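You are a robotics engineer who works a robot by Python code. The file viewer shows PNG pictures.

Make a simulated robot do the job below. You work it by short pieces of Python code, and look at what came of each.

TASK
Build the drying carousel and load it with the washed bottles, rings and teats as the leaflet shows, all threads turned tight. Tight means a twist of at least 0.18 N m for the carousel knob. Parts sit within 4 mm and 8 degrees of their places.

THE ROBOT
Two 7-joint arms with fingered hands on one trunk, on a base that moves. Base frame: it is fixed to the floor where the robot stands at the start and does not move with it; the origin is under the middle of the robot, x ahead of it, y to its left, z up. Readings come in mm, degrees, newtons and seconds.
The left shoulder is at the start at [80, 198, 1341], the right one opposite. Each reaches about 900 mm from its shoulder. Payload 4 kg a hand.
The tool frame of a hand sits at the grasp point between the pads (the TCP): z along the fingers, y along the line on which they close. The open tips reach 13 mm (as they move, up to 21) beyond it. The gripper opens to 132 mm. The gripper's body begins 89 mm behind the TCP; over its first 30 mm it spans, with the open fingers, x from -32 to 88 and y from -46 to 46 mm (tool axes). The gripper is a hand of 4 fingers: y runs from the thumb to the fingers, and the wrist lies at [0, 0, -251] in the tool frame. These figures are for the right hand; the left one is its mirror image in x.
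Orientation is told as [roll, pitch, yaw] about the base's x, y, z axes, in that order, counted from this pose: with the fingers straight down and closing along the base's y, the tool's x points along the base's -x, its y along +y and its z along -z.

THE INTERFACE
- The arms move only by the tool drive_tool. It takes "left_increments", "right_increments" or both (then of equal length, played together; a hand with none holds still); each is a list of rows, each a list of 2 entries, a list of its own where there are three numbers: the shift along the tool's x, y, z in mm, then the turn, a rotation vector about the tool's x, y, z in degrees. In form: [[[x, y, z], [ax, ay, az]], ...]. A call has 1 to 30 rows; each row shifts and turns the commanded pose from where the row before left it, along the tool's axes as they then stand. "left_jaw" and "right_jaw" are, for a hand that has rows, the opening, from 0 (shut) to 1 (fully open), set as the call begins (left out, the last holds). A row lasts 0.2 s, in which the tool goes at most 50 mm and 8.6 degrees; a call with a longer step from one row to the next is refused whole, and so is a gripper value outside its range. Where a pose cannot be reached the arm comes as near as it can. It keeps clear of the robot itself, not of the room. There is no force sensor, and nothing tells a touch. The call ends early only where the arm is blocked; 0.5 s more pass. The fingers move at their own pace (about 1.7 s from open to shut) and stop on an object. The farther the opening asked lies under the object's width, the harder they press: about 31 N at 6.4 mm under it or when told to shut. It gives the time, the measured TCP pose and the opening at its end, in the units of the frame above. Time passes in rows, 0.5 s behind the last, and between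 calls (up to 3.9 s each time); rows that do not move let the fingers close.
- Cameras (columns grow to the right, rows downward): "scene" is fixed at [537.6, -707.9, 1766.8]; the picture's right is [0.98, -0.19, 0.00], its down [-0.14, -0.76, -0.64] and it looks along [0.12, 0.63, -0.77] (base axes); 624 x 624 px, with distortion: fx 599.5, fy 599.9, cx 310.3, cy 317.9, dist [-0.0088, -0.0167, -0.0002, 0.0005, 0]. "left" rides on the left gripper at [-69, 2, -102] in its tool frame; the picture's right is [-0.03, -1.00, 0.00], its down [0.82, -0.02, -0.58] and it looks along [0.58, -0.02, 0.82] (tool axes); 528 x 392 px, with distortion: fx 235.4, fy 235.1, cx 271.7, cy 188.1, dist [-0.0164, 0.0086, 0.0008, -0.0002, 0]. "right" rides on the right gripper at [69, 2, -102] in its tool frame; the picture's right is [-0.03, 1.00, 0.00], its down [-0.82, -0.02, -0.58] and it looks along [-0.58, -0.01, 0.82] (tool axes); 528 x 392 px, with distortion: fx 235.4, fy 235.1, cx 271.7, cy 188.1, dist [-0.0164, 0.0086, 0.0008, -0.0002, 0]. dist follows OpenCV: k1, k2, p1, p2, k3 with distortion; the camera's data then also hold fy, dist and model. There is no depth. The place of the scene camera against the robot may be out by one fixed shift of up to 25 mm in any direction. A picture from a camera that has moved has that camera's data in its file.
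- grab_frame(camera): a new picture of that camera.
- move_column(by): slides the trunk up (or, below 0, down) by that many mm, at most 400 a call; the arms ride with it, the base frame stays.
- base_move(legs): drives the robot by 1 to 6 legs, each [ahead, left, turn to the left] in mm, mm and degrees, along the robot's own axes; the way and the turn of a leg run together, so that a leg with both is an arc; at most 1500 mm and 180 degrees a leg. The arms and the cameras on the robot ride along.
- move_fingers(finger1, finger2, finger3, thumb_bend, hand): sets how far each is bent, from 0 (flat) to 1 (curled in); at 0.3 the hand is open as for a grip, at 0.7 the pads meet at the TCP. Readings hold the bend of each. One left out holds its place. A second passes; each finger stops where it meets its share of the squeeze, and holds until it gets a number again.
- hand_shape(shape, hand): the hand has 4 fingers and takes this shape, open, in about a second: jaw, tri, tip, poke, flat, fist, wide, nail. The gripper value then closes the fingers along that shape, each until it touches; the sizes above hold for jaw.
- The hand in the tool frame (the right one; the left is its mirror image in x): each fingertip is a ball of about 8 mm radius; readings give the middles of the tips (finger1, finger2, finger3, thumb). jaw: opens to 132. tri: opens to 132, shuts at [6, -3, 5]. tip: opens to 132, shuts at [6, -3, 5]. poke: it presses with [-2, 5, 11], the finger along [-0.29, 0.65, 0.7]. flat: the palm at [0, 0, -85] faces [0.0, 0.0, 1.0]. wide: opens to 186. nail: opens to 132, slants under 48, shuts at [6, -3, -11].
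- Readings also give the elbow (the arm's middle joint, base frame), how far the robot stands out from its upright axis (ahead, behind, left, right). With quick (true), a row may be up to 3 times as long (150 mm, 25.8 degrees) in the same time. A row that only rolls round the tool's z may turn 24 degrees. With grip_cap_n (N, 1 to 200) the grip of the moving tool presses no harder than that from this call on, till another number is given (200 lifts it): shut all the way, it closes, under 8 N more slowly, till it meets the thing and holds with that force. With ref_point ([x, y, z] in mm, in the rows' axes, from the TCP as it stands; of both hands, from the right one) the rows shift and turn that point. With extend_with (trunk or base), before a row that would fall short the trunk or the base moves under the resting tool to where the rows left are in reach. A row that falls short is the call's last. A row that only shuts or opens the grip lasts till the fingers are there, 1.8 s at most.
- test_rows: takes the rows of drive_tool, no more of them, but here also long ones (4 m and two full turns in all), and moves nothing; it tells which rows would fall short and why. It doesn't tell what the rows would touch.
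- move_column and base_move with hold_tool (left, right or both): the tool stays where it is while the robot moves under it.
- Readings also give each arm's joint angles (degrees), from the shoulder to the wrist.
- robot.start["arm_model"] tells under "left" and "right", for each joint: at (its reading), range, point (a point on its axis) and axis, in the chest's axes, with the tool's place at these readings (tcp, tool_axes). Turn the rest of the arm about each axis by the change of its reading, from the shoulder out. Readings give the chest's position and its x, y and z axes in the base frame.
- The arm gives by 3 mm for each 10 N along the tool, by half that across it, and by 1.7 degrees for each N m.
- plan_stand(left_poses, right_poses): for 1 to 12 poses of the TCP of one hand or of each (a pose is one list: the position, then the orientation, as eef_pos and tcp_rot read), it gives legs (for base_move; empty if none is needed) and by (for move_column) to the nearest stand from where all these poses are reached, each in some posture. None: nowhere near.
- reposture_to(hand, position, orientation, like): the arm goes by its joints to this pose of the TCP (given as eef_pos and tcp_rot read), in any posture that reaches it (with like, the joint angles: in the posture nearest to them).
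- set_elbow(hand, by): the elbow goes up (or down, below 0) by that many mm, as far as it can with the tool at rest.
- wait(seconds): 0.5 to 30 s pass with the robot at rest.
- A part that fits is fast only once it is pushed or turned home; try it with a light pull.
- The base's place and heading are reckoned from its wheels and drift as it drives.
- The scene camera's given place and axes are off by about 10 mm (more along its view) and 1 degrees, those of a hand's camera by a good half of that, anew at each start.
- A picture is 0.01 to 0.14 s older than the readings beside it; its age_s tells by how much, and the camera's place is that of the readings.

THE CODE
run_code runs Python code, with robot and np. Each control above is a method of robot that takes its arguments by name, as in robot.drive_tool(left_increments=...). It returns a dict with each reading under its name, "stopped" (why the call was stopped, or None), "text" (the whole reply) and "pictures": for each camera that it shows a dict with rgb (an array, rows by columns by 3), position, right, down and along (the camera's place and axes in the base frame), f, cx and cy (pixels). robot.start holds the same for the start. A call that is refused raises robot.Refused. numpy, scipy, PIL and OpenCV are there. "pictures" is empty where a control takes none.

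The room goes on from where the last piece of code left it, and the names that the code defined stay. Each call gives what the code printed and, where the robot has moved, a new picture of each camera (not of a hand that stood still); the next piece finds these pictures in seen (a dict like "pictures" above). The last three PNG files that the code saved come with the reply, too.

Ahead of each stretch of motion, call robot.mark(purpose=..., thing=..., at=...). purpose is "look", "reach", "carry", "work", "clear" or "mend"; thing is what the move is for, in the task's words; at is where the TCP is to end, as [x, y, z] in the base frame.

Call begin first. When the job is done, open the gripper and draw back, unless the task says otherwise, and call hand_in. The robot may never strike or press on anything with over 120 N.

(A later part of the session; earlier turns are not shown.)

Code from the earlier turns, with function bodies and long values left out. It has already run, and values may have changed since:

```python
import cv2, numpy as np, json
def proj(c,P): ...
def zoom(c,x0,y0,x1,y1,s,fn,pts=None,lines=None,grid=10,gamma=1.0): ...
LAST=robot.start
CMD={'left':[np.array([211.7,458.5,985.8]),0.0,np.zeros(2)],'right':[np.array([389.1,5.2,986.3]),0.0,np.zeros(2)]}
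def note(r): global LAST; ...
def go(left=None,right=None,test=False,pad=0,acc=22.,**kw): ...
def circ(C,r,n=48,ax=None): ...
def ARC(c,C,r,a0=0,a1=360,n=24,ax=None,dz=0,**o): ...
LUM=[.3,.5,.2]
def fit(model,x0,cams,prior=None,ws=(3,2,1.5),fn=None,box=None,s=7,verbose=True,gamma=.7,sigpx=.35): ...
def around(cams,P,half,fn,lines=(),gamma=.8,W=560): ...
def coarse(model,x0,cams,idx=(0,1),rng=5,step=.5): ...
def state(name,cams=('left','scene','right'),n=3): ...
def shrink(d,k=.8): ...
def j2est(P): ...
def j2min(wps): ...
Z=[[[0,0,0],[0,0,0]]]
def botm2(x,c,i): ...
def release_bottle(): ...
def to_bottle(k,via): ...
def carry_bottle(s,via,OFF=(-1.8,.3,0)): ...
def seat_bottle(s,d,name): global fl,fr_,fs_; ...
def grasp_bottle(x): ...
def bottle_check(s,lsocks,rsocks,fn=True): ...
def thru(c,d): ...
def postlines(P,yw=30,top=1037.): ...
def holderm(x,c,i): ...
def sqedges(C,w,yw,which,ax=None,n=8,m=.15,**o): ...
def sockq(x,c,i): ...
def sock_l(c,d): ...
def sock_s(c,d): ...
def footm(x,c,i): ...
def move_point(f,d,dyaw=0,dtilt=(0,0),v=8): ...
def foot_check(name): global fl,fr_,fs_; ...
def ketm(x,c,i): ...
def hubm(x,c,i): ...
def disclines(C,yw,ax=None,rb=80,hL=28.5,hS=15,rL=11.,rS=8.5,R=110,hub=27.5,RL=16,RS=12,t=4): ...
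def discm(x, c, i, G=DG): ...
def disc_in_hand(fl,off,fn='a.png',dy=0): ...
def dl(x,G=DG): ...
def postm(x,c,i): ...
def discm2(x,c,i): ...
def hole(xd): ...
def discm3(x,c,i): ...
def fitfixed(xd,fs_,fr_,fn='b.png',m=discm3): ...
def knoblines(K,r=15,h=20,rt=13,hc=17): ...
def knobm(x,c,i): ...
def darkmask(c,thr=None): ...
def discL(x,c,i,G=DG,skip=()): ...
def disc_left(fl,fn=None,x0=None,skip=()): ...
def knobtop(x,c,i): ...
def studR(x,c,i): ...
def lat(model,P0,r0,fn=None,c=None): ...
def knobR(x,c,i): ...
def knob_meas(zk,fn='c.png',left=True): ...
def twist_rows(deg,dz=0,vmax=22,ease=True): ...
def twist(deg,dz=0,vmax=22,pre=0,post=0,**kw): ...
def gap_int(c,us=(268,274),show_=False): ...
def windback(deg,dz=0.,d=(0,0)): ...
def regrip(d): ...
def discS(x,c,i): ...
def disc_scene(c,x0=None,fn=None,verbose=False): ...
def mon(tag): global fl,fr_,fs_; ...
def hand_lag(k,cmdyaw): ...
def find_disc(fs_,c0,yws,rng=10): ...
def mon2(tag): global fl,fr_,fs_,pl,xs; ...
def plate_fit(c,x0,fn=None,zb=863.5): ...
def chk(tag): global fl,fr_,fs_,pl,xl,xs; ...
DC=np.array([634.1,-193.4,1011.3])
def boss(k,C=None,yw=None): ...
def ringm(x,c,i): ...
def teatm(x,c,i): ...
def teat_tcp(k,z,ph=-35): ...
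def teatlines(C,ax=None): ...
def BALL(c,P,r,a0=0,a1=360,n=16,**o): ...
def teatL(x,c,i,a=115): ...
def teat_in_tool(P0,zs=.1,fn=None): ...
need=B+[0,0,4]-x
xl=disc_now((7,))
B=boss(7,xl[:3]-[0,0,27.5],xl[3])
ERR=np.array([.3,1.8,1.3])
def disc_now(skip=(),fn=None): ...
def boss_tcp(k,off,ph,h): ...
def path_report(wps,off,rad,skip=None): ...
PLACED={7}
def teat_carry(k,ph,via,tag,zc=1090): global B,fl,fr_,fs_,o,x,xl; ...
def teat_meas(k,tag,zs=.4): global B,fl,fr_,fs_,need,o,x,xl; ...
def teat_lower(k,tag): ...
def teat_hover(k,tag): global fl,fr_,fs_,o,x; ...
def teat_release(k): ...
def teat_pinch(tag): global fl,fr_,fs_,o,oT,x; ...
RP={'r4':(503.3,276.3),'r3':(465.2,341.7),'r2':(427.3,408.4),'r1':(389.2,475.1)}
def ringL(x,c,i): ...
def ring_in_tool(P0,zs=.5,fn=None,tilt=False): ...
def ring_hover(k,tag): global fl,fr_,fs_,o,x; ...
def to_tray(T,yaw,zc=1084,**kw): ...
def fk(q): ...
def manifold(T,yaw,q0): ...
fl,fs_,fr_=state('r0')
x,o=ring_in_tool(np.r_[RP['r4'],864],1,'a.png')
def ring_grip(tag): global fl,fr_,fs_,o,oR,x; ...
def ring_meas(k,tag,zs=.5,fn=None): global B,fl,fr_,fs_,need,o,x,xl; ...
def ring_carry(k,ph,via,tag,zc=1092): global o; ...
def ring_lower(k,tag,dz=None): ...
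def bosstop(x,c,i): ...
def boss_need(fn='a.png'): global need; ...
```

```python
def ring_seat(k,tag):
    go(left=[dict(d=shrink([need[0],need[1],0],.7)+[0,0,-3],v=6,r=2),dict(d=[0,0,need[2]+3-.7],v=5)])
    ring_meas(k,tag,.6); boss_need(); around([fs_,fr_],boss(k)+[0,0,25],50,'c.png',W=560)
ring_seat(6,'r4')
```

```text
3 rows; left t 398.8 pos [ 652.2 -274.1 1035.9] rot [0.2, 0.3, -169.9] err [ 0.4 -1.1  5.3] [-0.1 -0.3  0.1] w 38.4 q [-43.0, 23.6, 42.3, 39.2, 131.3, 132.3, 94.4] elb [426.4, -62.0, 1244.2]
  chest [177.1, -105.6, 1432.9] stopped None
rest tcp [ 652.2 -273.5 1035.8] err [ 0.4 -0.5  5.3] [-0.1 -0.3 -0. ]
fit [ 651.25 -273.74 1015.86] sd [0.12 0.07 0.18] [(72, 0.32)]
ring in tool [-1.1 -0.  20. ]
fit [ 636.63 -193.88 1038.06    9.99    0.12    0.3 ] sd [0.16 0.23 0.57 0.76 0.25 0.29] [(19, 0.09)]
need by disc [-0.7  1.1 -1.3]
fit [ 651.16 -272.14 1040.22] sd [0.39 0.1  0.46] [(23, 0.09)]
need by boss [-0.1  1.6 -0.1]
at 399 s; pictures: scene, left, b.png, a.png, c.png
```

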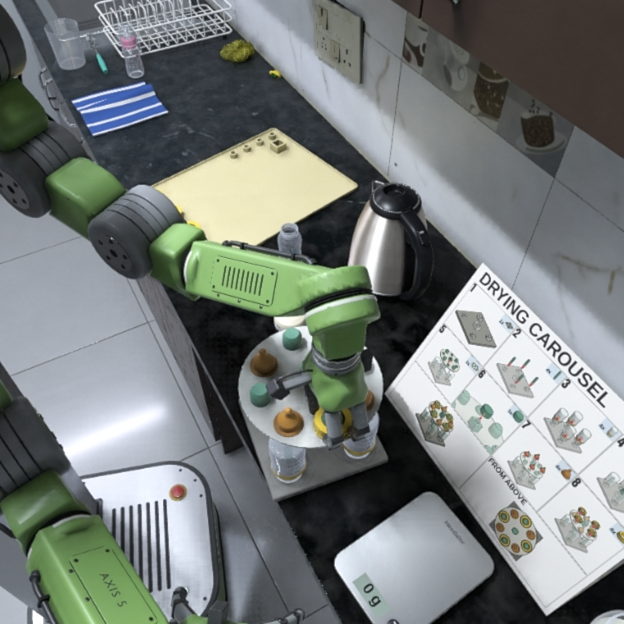

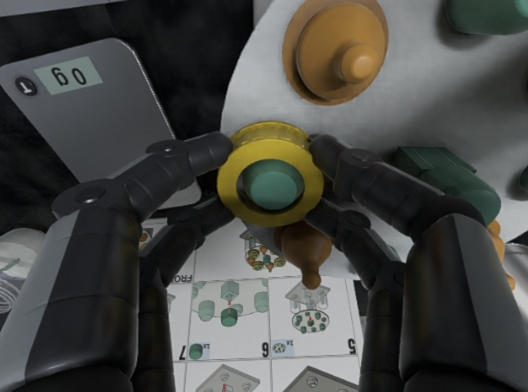

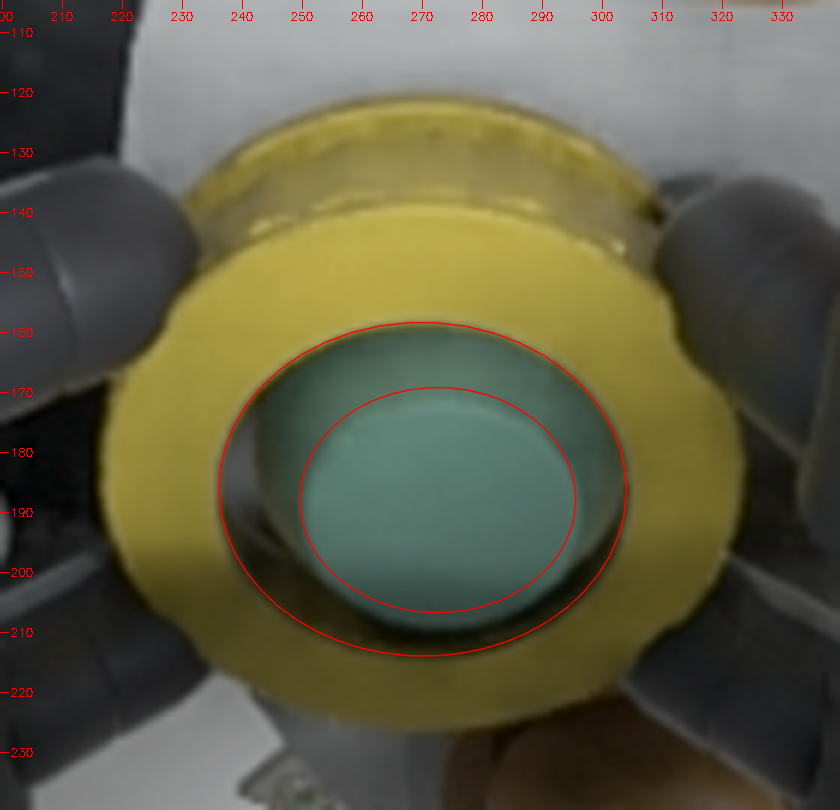

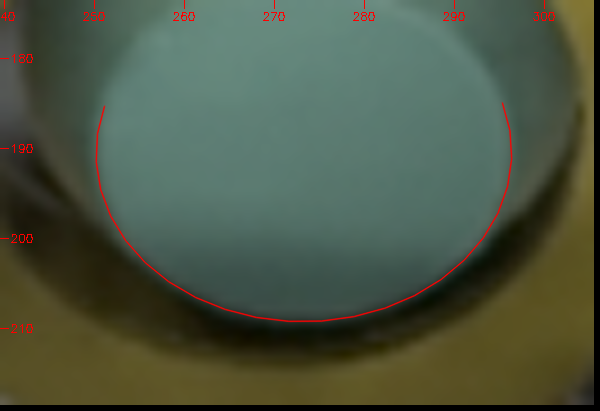

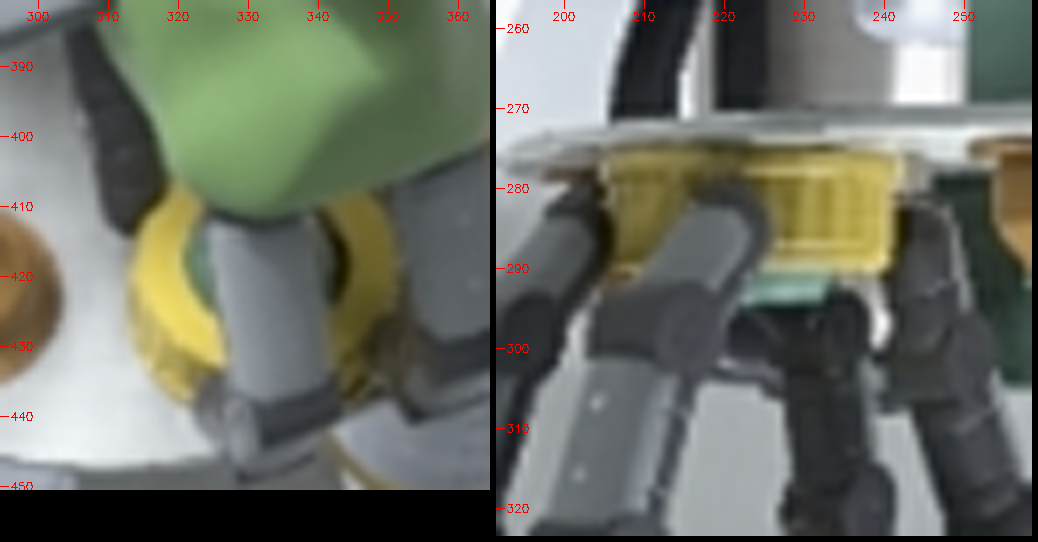

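```python
def ring_release(k):
    robot.mark(purpose='clear',thing='ring',at=[float(CMD['left'][0][0]),float(CMD['left'][0][1]),1085.])
    note(robot.drive_tool(left_increments=Z,left_jaw=0.395)); print(LAST['left_fingertips']); PLACED.add(k)
    assert min(abs(t[1]) for t in LAST['left_fingertips'])>31
def to_tray(T,yaw,zc=1082):
    c=CMD['left'][0]; y0=CMD['left'][1]; mid=lambda f:y0+(yaw-y0)*f
    wps=[dict(p=[c[0],c[1],zc],v=22,r=10),dict(p=[max(c[0]*.5+320,635),-45,zc],yaw=mid(.25),v=42,r=50),dict(p=[642,115,1015],yaw=mid(.5),v=40,r=50),dict(p=[585,285,985],yaw=mid(.75),v=40,r=50)]
    wps+=[dict(p=T+[9,-2,24],yaw=yaw,v=40,r=18),dict(p=T,v=25)]
    jm=j2min(wps); print(jm); assert jm[0]>-29
    return go(left=wps)
def ring_hover(k,tag):
    global fl,fs_,fr_,x,o
    T=np.r_[RP[k],917]-[.5,.3,1.5]-[1,0,0]; robot.mark(purpose='reach',thing='ring',at=[RP[k][0],RP[k][1],884.])
    to_tray(T,-240)
    fl,fs_,fr_=state(tag); x,o=ring_in_tool(np.r_[RP[k],864],1,'a.png'); print(LAST['left_fingertips'])
    around([fs_,fr_],DC+[0,0,20],125,'c.png',W=800)
ring_release(6); ring_hover('r3','s0')
```

```text
[[-17.8, 33.1, 5.0], [17.6, 32.6, 5.5], [17.7, -33.9, 5.3], [-18.6, -34.3, 4.7]]
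(np.float64(-21.0), array([491., 330., 947.]))
22 rows; left t 406.3 pos [463.5 340.4 917.7] rot [-0.2, 0.2, 119.8] err [-0.2 -1.   2.2] [-0.1 -0.3 -0.2] w 52.8 q [49.7, -41.6, 77.4, 57.7, 142.4, 114.4, -57.6] elb [265.6, 106.3, 1185.2]
  chest [174.9, -102.1, 1426.7] stopped None
rest tcp [462.2 341.6 917.2] err [-1.5  0.2  1.7] [-0.1 -0.2 -0.1]
fit [462.73 341.75 864.1 ] sd [0.07 0.1  0.19] [(89, 0.16)]
ring in tool [-0.  -0.4 53.1]
[[-17.8, 33.1, 5.0], [17.8, 33.9, 4.4], [17.7, -33.9, 5.3], [-18.6, -34.3, 4.7]]
at 406 s; pictures: scene, left, a.png, c.png
```

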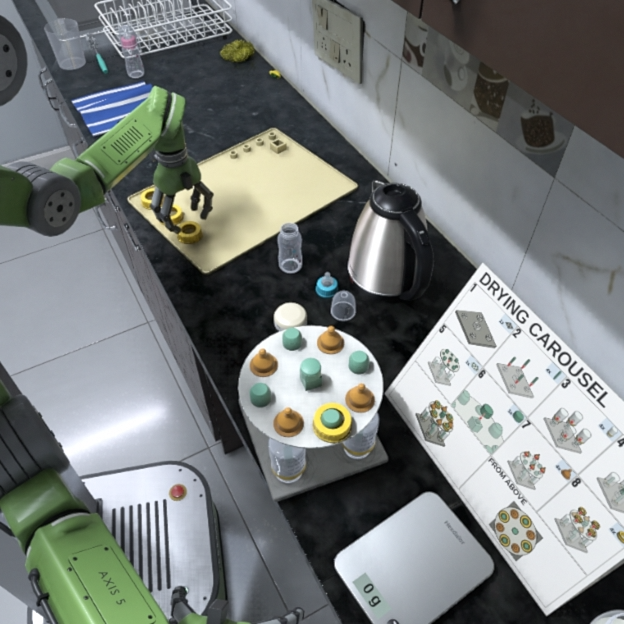

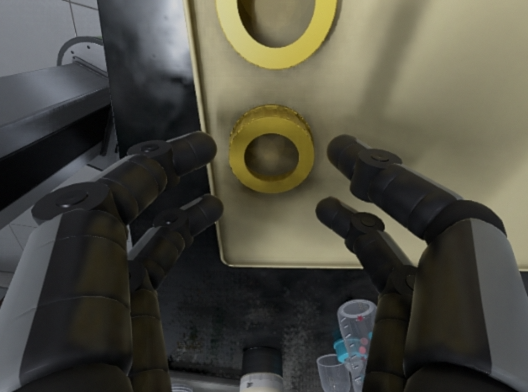

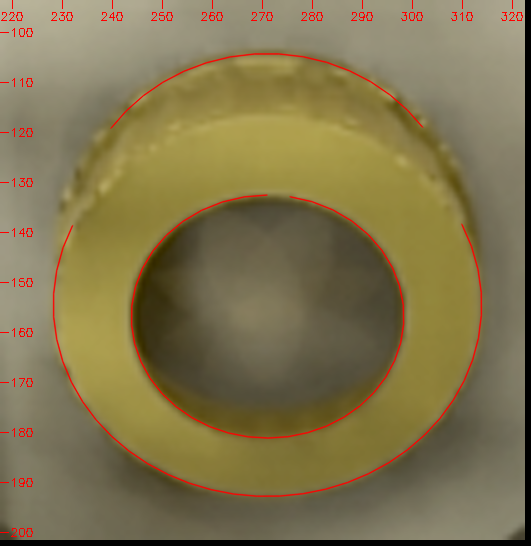

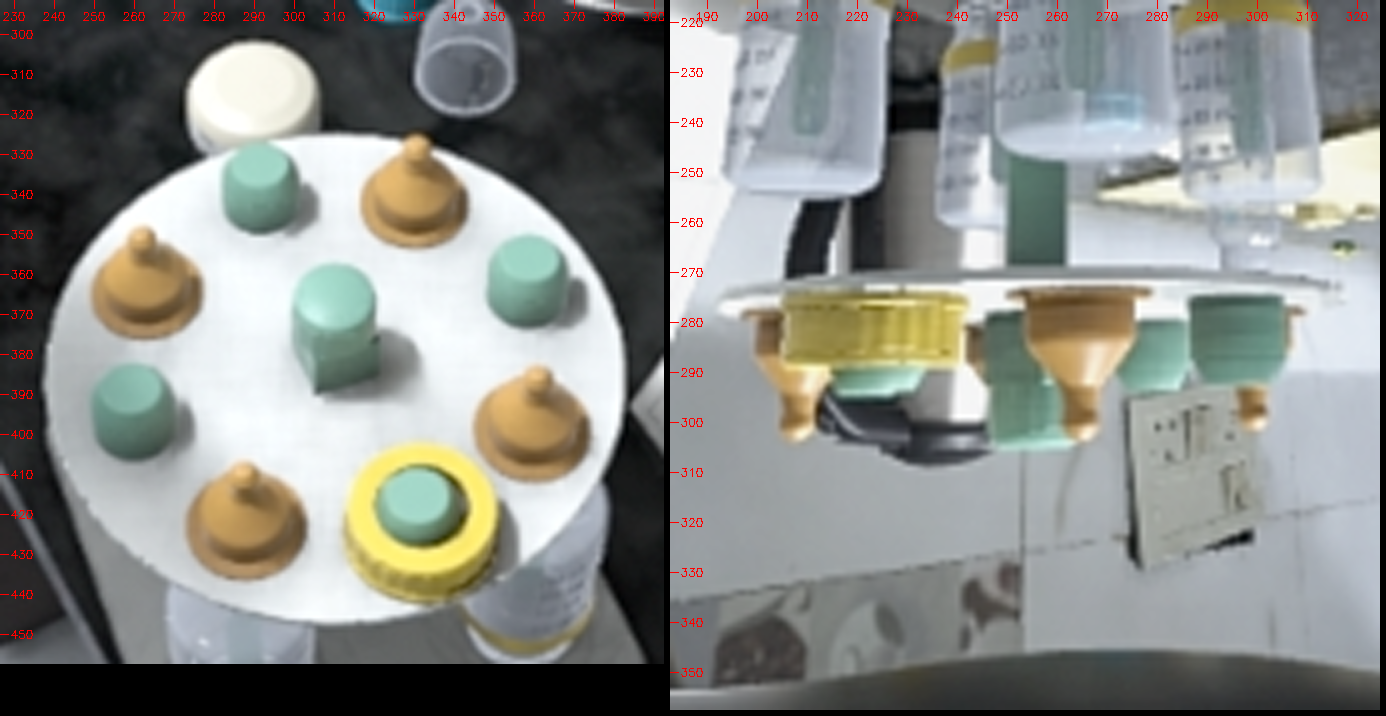

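```python
ring_grip('s1')
```

```text
3 rows; left t 408.1 pos [464.2 340.8 886.4] rot [-0.2, 0.2, 119.8] err [ 0.4 -0.7  3.7] [-0.1 -0.3 -0.2] w 52.8 q [49.5, -38.6, 72.1, 56.3, 145.2, 109.0, -54.7] elb [267.7, 108.3, 1176.3]
  chest [174.9, -102.3, 1426.7] stopped None
rest tcp [464.9 341.3 887.2] err [ 1.1 -0.1  4.4] [-0.1 -0.2 -0.2]
fit [464.9  341.72 863.95] sd [0.06 0.09 0.14] [(85, 0.16)]
ring in tool [-0.4 -0.1 23.2]
1 rows; left t 408.5 pos [464.2 340.9 883.2] rot [-0.2, 0.2, 119.8] err [ 0.4 -0.7  2.7] [-0.1 -0.3 -0.2] w 52.8 q [49.6, -38.4, 71.7, 56.2, 145.4, 108.6, -54.6] elb [267.7, 108.3, 1176.3]
  chest [174.9, -102.2, 1426.7] stopped None
rest tcp [464.2 342.  884.5] err [0.5 0.4 4. ] [-0.1 -0.2 -0.1]
fit [464.61 342.19 863.47] sd [0.06 0.08 0.13] [(81, 0.15)]
ring in tool [-0.1 -0.4 21.1]
38.9 [[-18.3, 24.6, 4.2], [18.2, 25.2, 4.5], [17.3, -26.2, 4.9], [-18.9, -26.2, 3.7]]
rest tcp [464.3 342.  884.6] err [0.5 0.4 4.1] [-0.1 -0.2 -0.1]
fit [464.01 343.19 864.18] sd [0.06 0.09 0.14] [(83, 0.21)]
ring in tool [-1.3 -0.4 20.4]
at 410 s; pictures: scene, left, a.png
```

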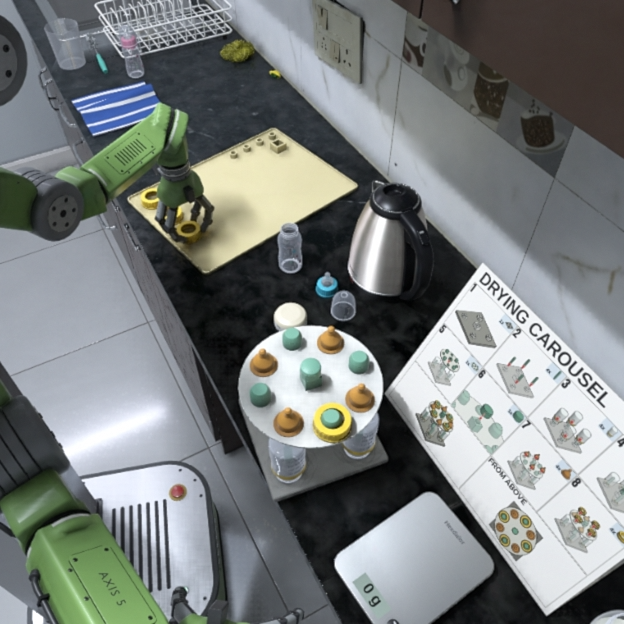

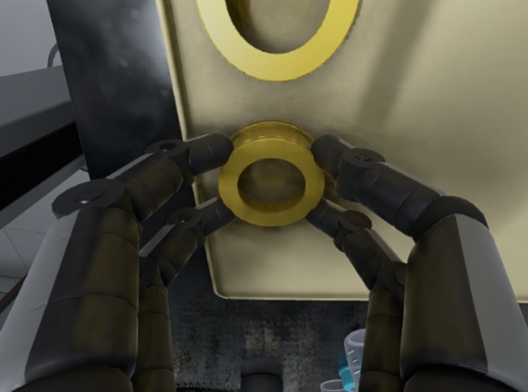

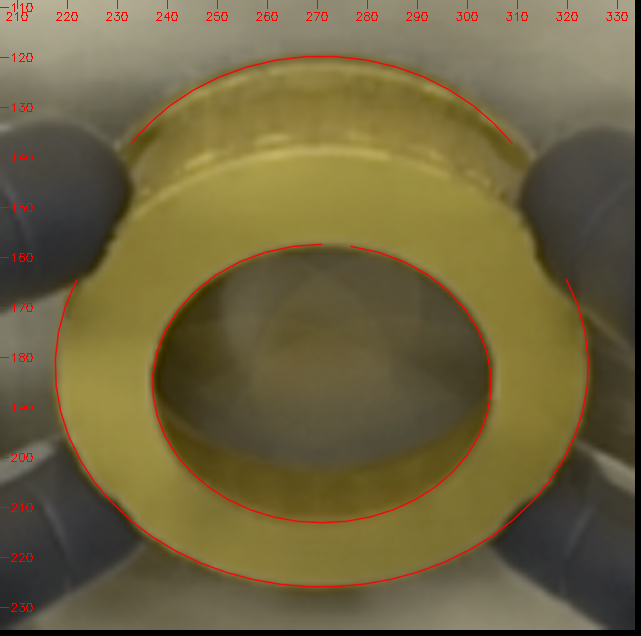

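```python
ERR=np.array([-.3,1.5,3.3])
def ring_carry(k,ph,via,tag,zc=1088):
    global o
    T=boss_tcp(k,oR,ph,36); yaw=ph-180; y0=CMD['left'][1]; mid=lambda f:y0+(yaw-y0)*f; c=CMD['left'][0]
    robot.mark(purpose='carry',thing='ring',at=[float(v) for v in T+ERR-[0,0,32]])
    wps=[dict(d=[10,3,36],v=18,r=16),dict(p=[588,290,978],yaw=mid(.2),v=40,r=45),dict(p=[638,105,1042],yaw=mid(.5),v=40,r=50)]
    wps+=[dict(p=[v[0],v[1],zc],yaw=mid(v[2]),v=42,r=35) for v in via]+[dict(p=[T[0],T[1]+3,zc-1],yaw=yaw,v=40,r=16),dict(p=T,v=15)]
    jm=j2min(wps); print(jm); assert jm[0]>-31; assert path_report(wps,oR,26,k)>=6
    go(left=wps); o=oR.copy(); ring_meas(k,tag,.5,'a.png')
ring_carry(0,-80,[(685,-40,.85)],'s2')
```

```text
(np.float64(-21.3), array([ 630.,  136., 1031.]))
clearances {'knob': 39, 'bottle': 15, 'disc': 31, 'jar': 85, 'b1': 7, 'b2': 37, 'b3': 88, 'b4': 119, 'b5': 100, 'b6': 60, 'b7': 12}
20 rows; left t 414.2 pos [ 714.4 -183.5 1069.7] rot [-0.1, 0.1, 99.9] err [ 0.4 -0.9  5.3] [-0.1 -0.1 -0.1] w 38.8 q [-31.3, 22.1, 53.3, 32.1, 128.2, 137.1, -10.6] elb [452.3, -26.6, 1264.5]
  chest [176.7, -103.8, 1427.1] stopped None
rest tcp [ 714.1 -183.7 1069.1] err [ 0.  -1.1  4.7] [-0.2 -0.1  0. ]
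fit [ 714.   -182.46 1048.55] sd [0.08 0.18 0.21] [(56, 0.31)]
ring in tool [-1.3 -0.2 20.6]
fit [ 634.04 -193.72 1038.48   11.27    0.46   -0.53] sd [0.28 0.37 0.15 0.38 0.24 0.17] [(33, 0.09)]
need by disc [ -1.5   4.4 -33.6]
at 414 s; pictures: scene, left, a.png, b.png
```

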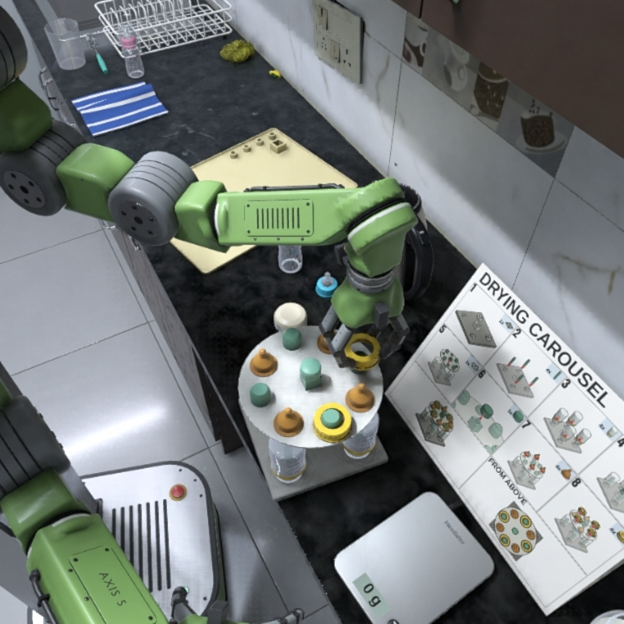

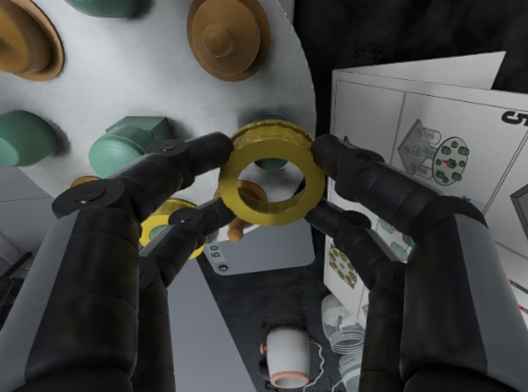

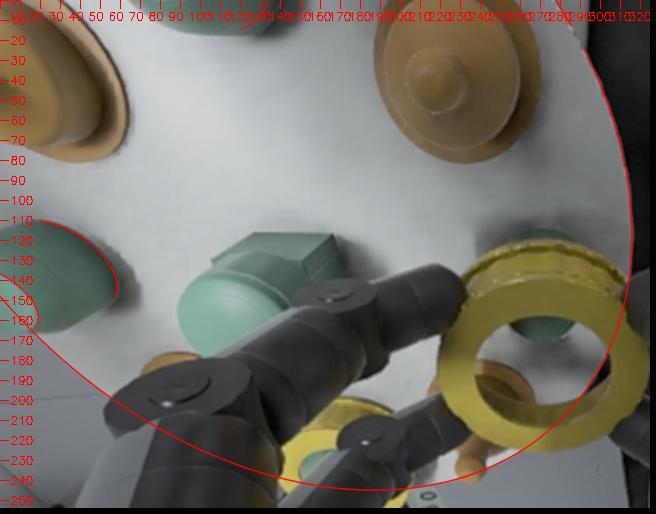

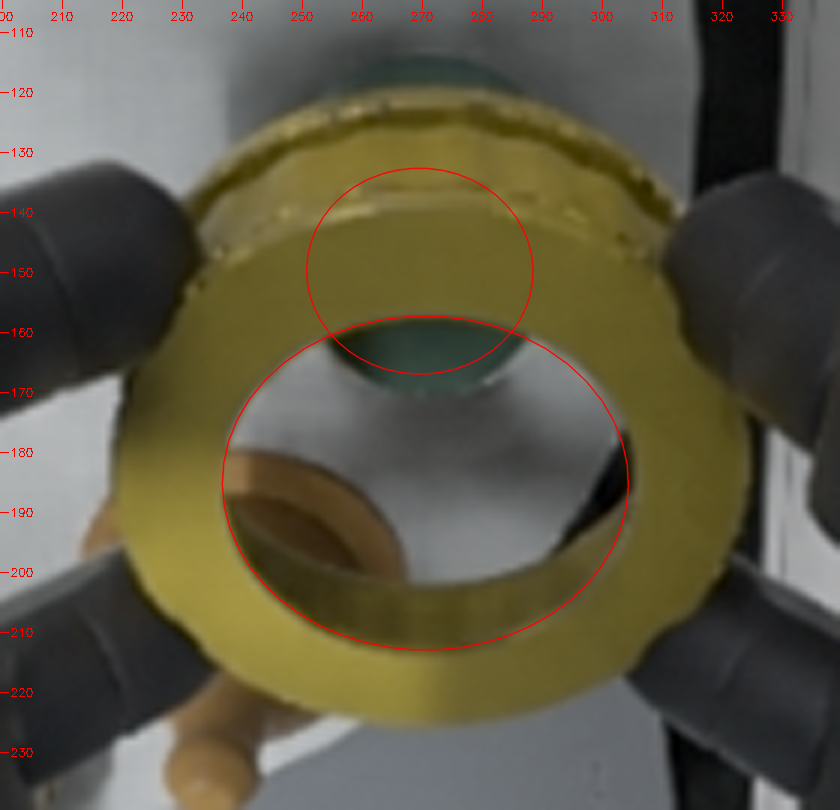

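```python
import inspect
need=np.array([-1.2,2.9,-33.6])
ring_lower(0,'r3l'); boss_need()
```

```text
3 rows; left t 415.7 pos [ 712.8 -180.6 1047. ] rot [-0.2, 0.1, 99.9] err [-0.3 -0.1  5.2] [-0.1 -0.2 -0.1] w 38.8 q [-31.0, 20.5, 51.0, 34.5, 130.4, 134.0, -8.7] elb [451.3, -24.6, 1246.8]
  chest [176.3, -104.8, 1426.5] stopped None
rest tcp [ 711.9 -180.  1047.3] err [-1.2  0.5  5.4] [-0.1  0.  -0.1]
fit [ 712.11 -178.89 1026.61] sd [0.07 0.14 0.18] [(61, 0.44)]
ring in tool [-1.1 -0.4 20.6]
fit [ 634.81 -193.97 1037.91   10.2     0.02    0.21] sd [0.28 0.1  0.53 1.   0.36 0.14] [(26, 0.07)]
need by disc [  1.4  -0.9 -12.2]
fit [ 713.03 -180.   1040.39] sd [0.1  0.4  0.52] [(22, 0.13)]
need by boss [  0.9  -1.1 -10.7]
at 416 s; pictures: scene, left, b.png, c.png, a.png
```

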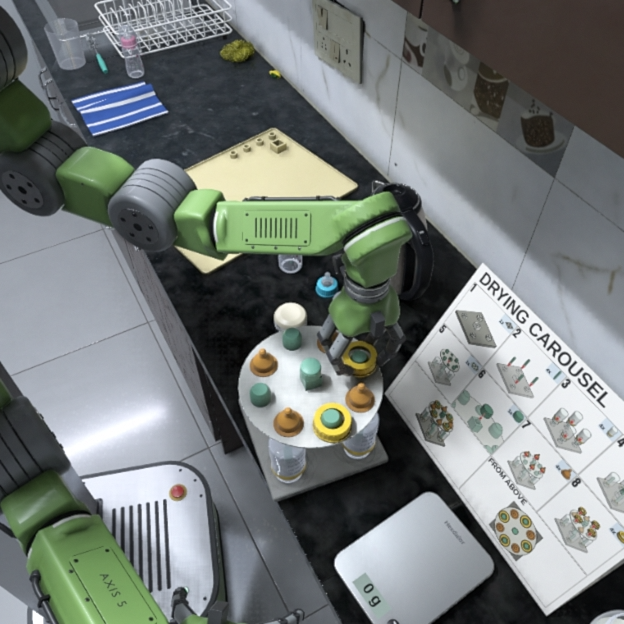

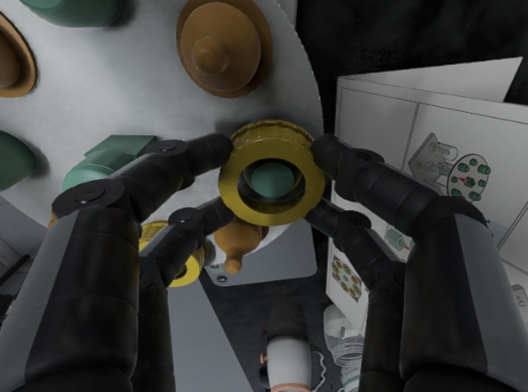

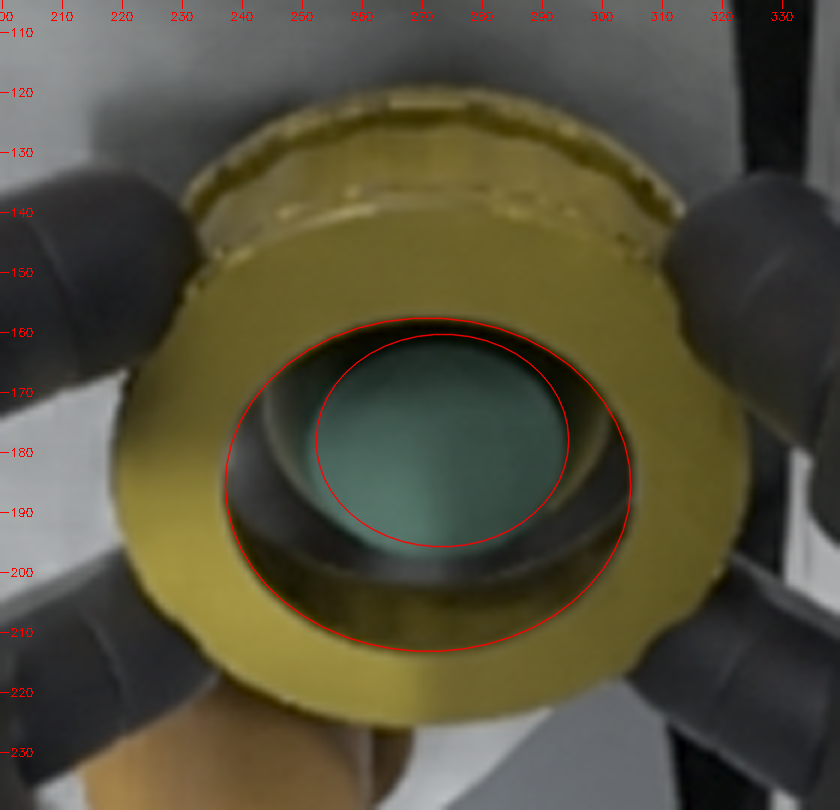

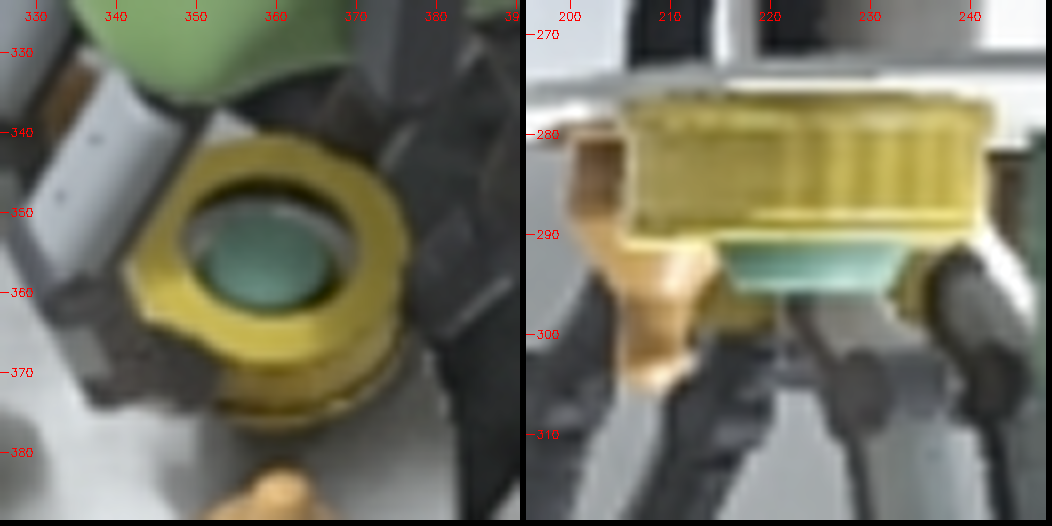

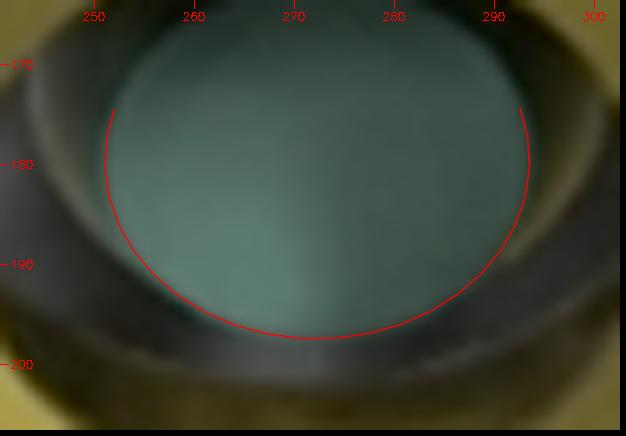

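```python
need=np.array([1.0,-1.0,-11.0])
ring_seat(0,'r3s')
```

```text
3 rows; left t 416.8 pos [ 714.9 -180.2 1036. ] rot [-0.2, 0.1, 99.9] err [1.3 0.8 5.9] [-0.1 -0.2 -0.1] w 38.5 q [-31.0, 20.9, 48.7, 35.1, 131.8, 131.8, -7.3] elb [450.4, -22.8, 1246.9]
  chest [176.3, -104.9, 1426.5] stopped None
rest tcp [ 714.1 -180.2 1035.6] err [0.5 0.7 5.5] [-0.1  0.   0. ]
fit [ 714.11 -179.01 1014.87] sd [0.07 0.19 0.19] [(45, 0.29)]
ring in tool [-1.2 -0.2 20.7]
fit [ 635.35 -193.78 1038.2    10.37    0.18    0.04] sd [0.26 0.27 0.46 0.92 0.35 0.13] [(23, 0.08)]
need by disc [-0.1 -0.4 -0.2]
fit [ 713.79 -180.09 1040.38] sd [0.09 0.4  0.46] [(22, 0.11)]
need by boss [-0.3 -1.1  1. ]
at 417 s; pictures: scene, left, b.png, a.png, c.png
```

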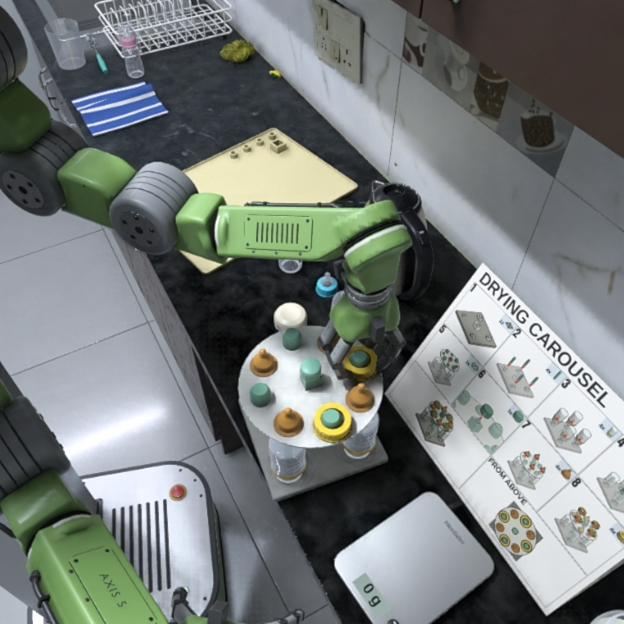

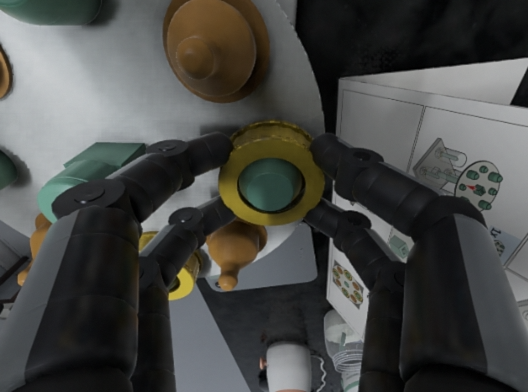

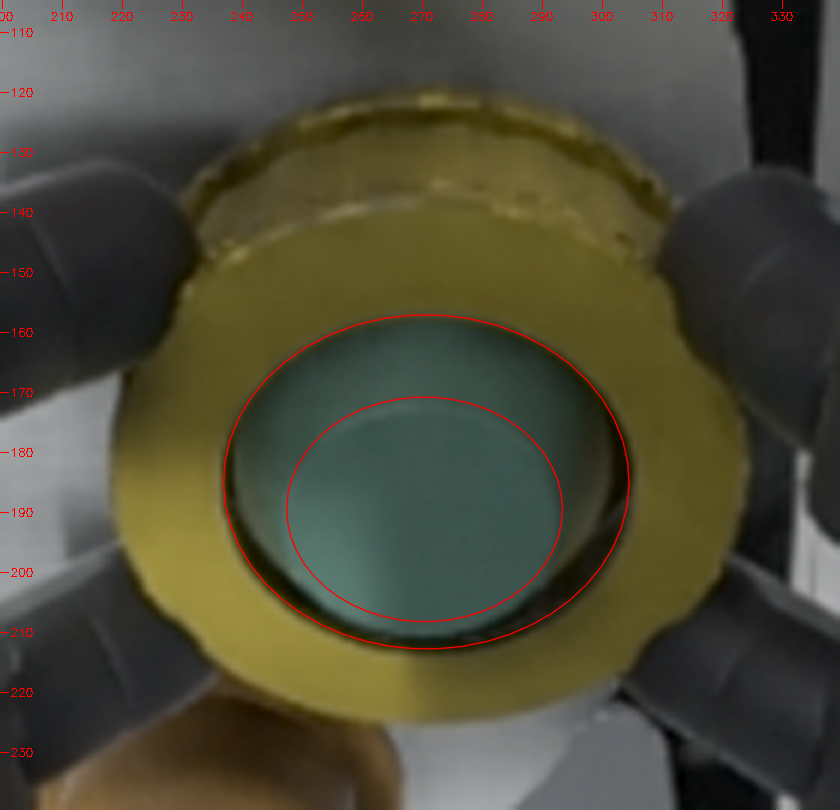

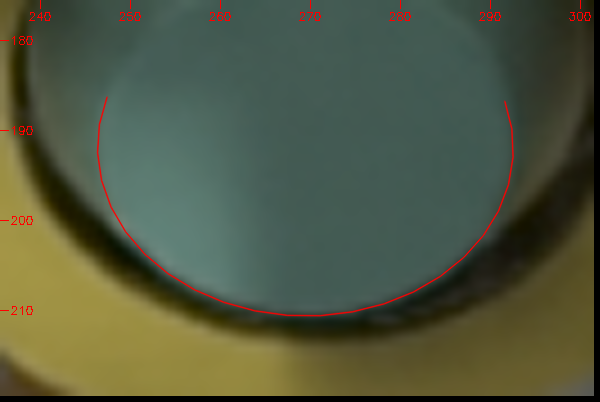

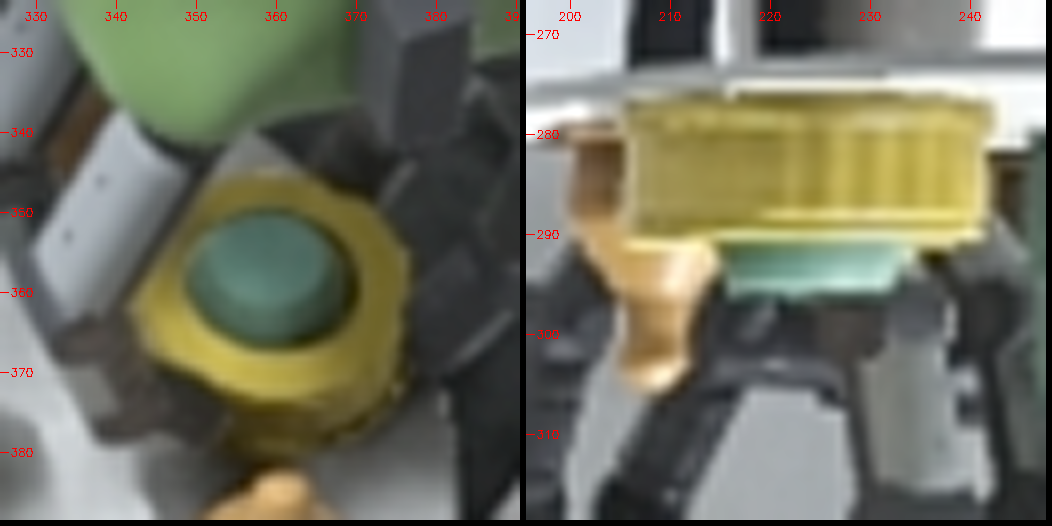

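```python
ring_release(0)
fl,fs_,fr_=state('r3r'); x,o=ring_in_tool(x,2,'a.png'); boss_need('b.png')
around([fs_,fr_],DC+[0,0,20],125,'c.png',W=800)
```

```text
[[-18.2, 33.6, 5.9], [18.2, 34.6, 5.3], [17.9, -33.7, 4.9], [-18.4, -34.2, 4.8]]
rest tcp [ 714.1 -180.1 1035.5] err [0.5 0.9 5.4] [-0.1  0.   0. ]
fit [ 714.08 -178.91 1014.58] sd [0.07 0.19 0.19] [(51, 0.34)]
ring in tool [-1.2 -0.2 20.9]
fit [ 713.86 -180.32 1040.14] sd [0.12 0.46 0.54] [(21, 0.1)]
need by boss [-0.2 -1.4  1.1]
at 418 s; pictures: scene, left, a.png, b.png, c.png
```

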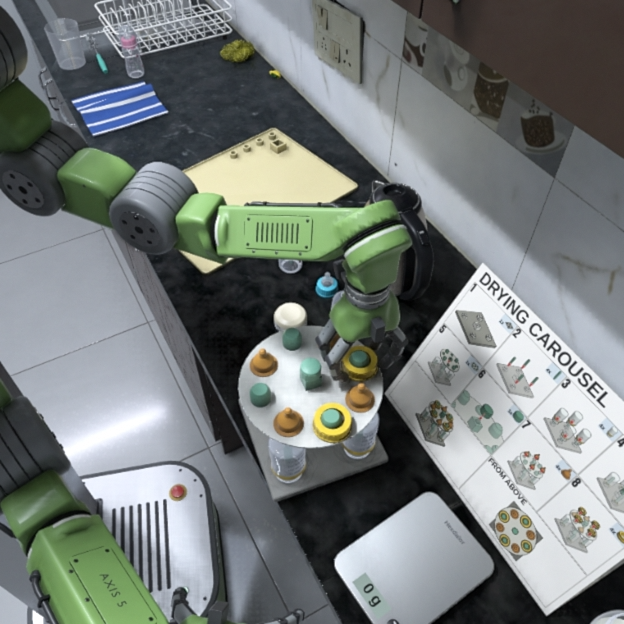

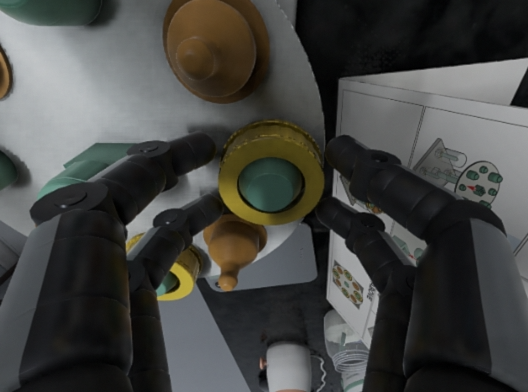

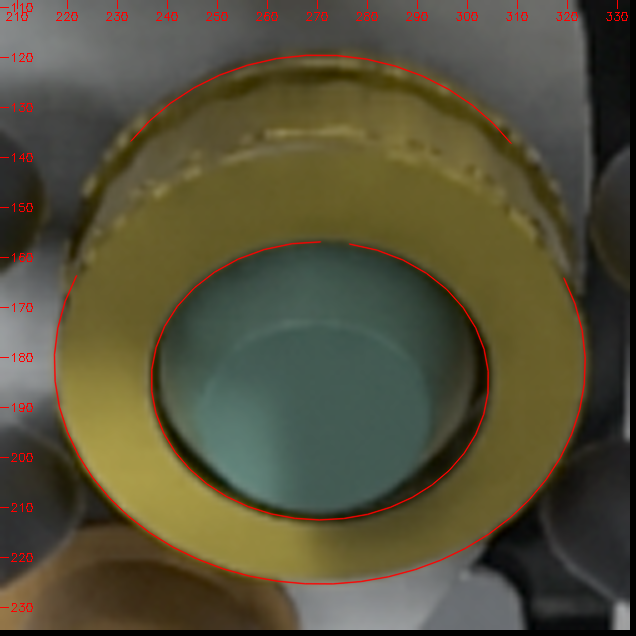

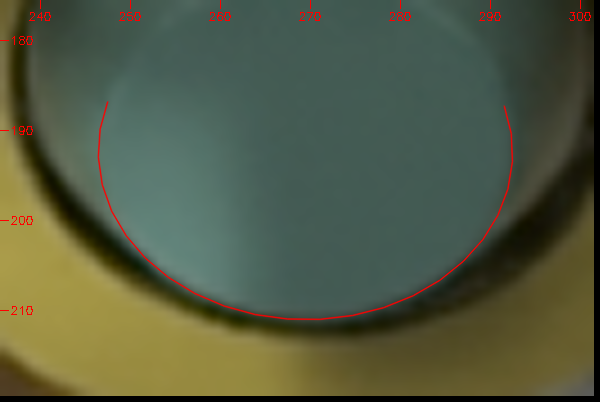

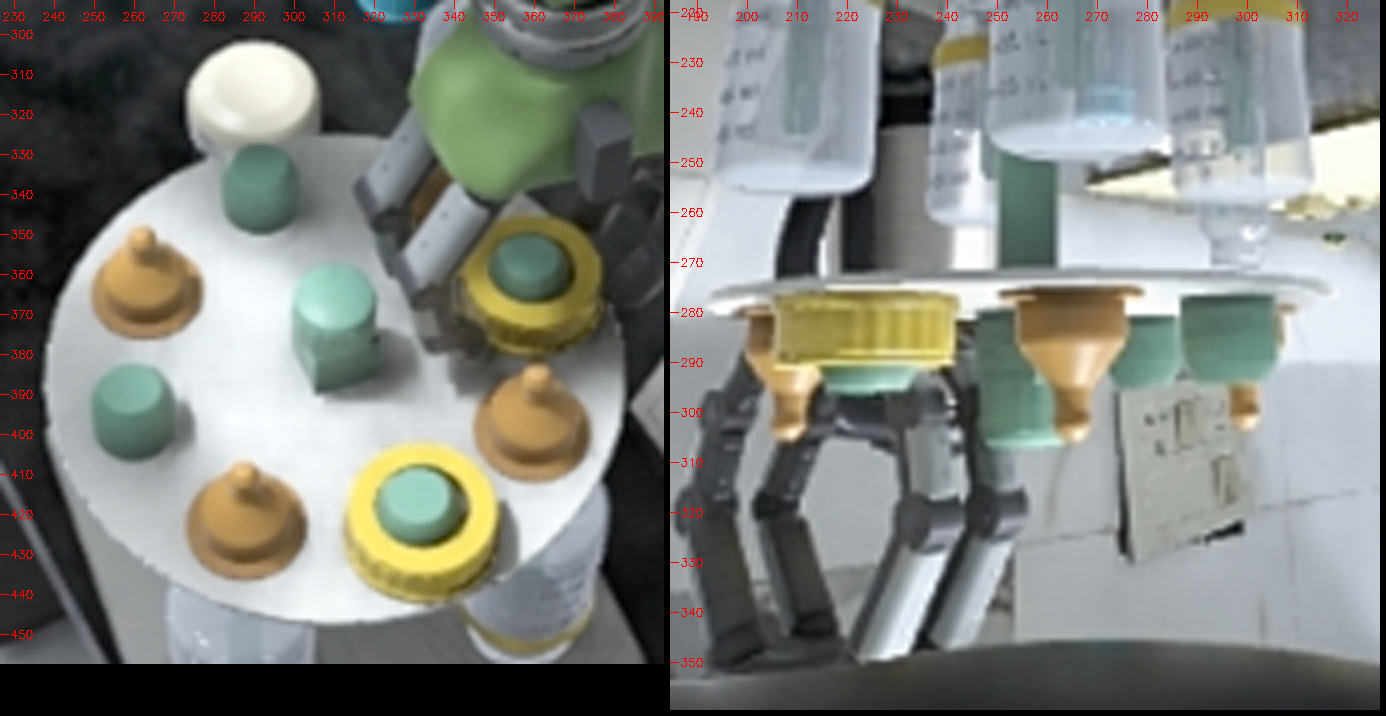

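```python
ring_hover('r2','r2h')
```

```text
(np.float64(-17.9), array([ 615.,  196., 1001.]))
22 rows; left t 423.5 pos [424.9 406.6 917.8] rot [-0.3, 0.3, 119.9] err [-0.9 -1.5  2.3] [-0.1 -0.4 -0.1] w 51.6 q [61.4, -31.8, 71.9, 54.1, 142.1, 115.4, -69.9] elb [275.5, 136.7, 1183.9]
  chest [174.6, -101.1, 1430.3] stopped None
rest tcp [424.5 406.8 918. ] err [-1.3 -1.3  2.5] [-0.1 -0.5 -0.1]
fit [425.36 409.24 864.08] sd [0.08 0.11 0.22] [(90, 0.22)]
ring in tool [-2.1 -1.7 54. ]
[[-18.2, 33.6, 5.9], [18.2, 34.6, 5.3], [17.9, -33.7, 4.9], [-18.4, -34.2, 4.8]]
at 424 s; pictures: scene, left, a.png, c.png
```

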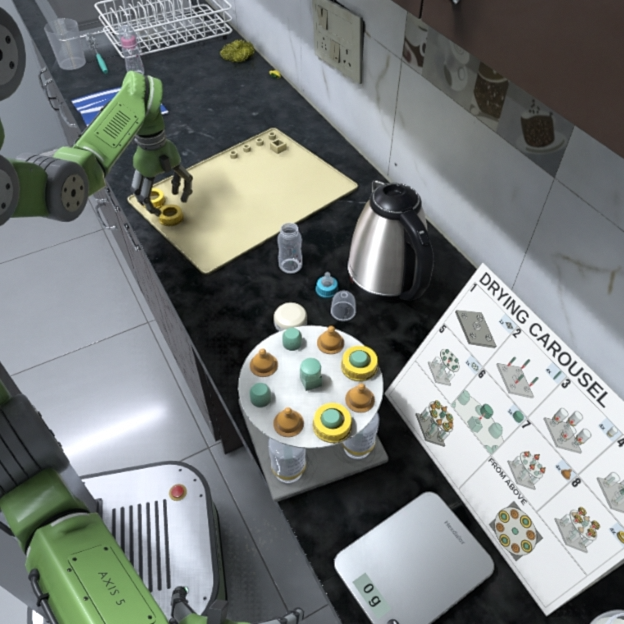

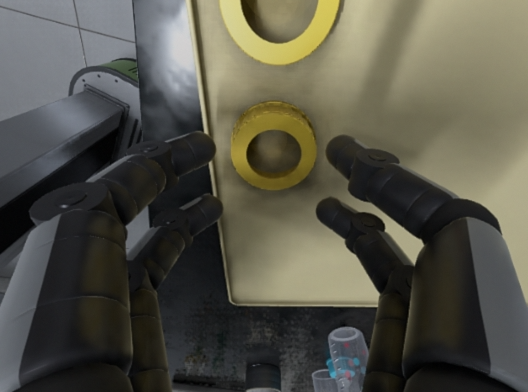

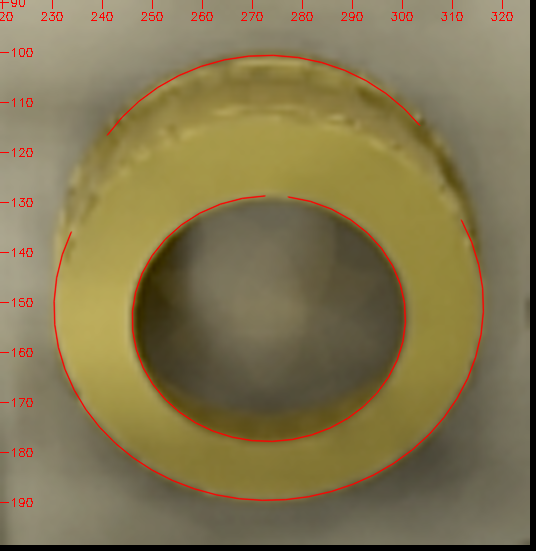

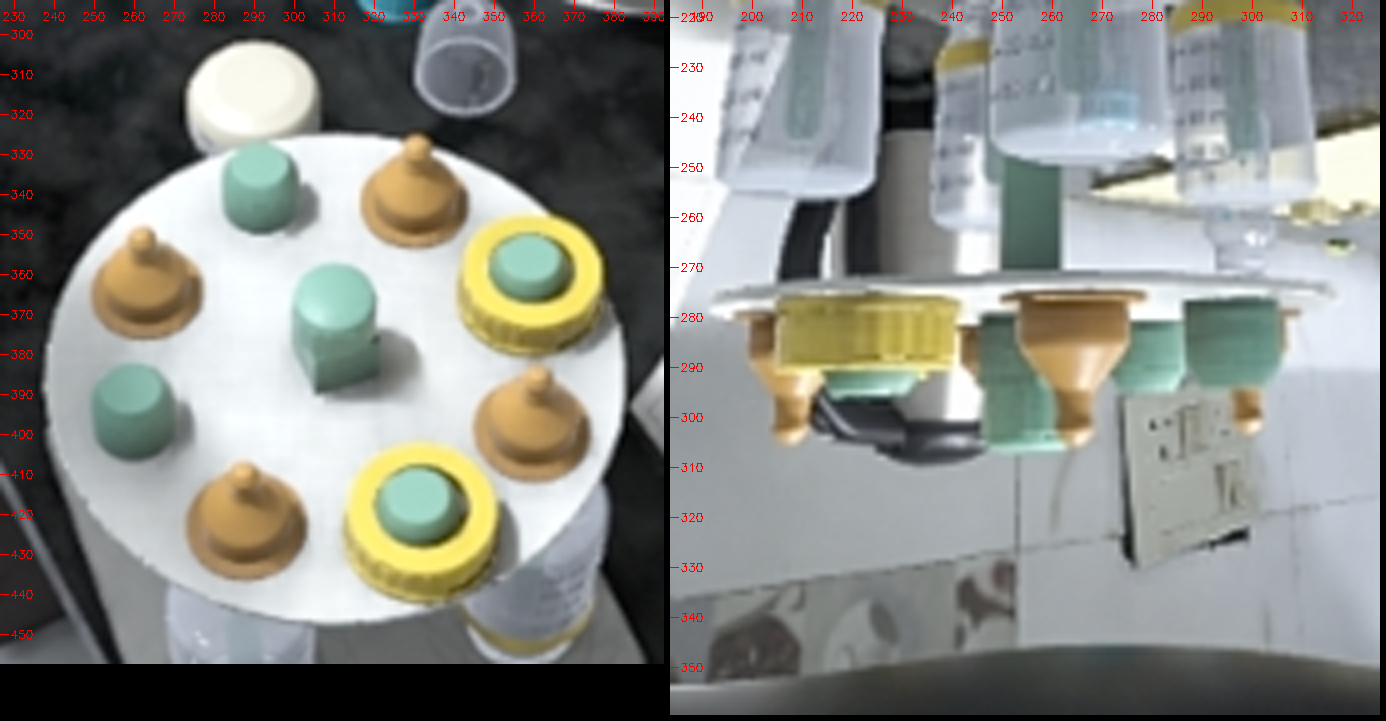

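```python
ring_grip('r2g')
```

```text
3 rows; left t 425.2 pos [425.9 407.5 884.1] rot [-0.2, 0.4, 120.0] err [-0.2 -2.7  2.3] [-0.2 -0.4  0. ] w 51.6 q [61.5, -28.2, 65.8, 52.3, 145.4, 109.2, -66.9] elb [275.6, 141.9, 1170.3]
  chest [174.7, -101.2, 1430.3] stopped None
rest tcp [425.5 409.1 884.2] err [-0.6 -1.1  2.4] [-0.2 -0.5 -0.1]
fit [426.09 408.76 863.18] sd [0.06 0.08 0.13] [(84, 0.21)]
ring in tool [ 0.4 -0.2 21. ]
37.3 [[-17.4, 25.2, 4.2], [17.5, 25.9, 4.8], [17.9, -26.7, 5.9], [-18.7, -24.4, 4.4]]
rest tcp [425.4 409.2 884.1] err [-0.7 -1.   2.3] [-0.2 -0.5 -0.1]
fit [424.83 409.47 864.78] sd [0.06 0.08 0.13] [(81, 0.17)]
ring in tool [-0.7  0.5 19.3]
at 426 s; pictures: scene, left, a.png
```

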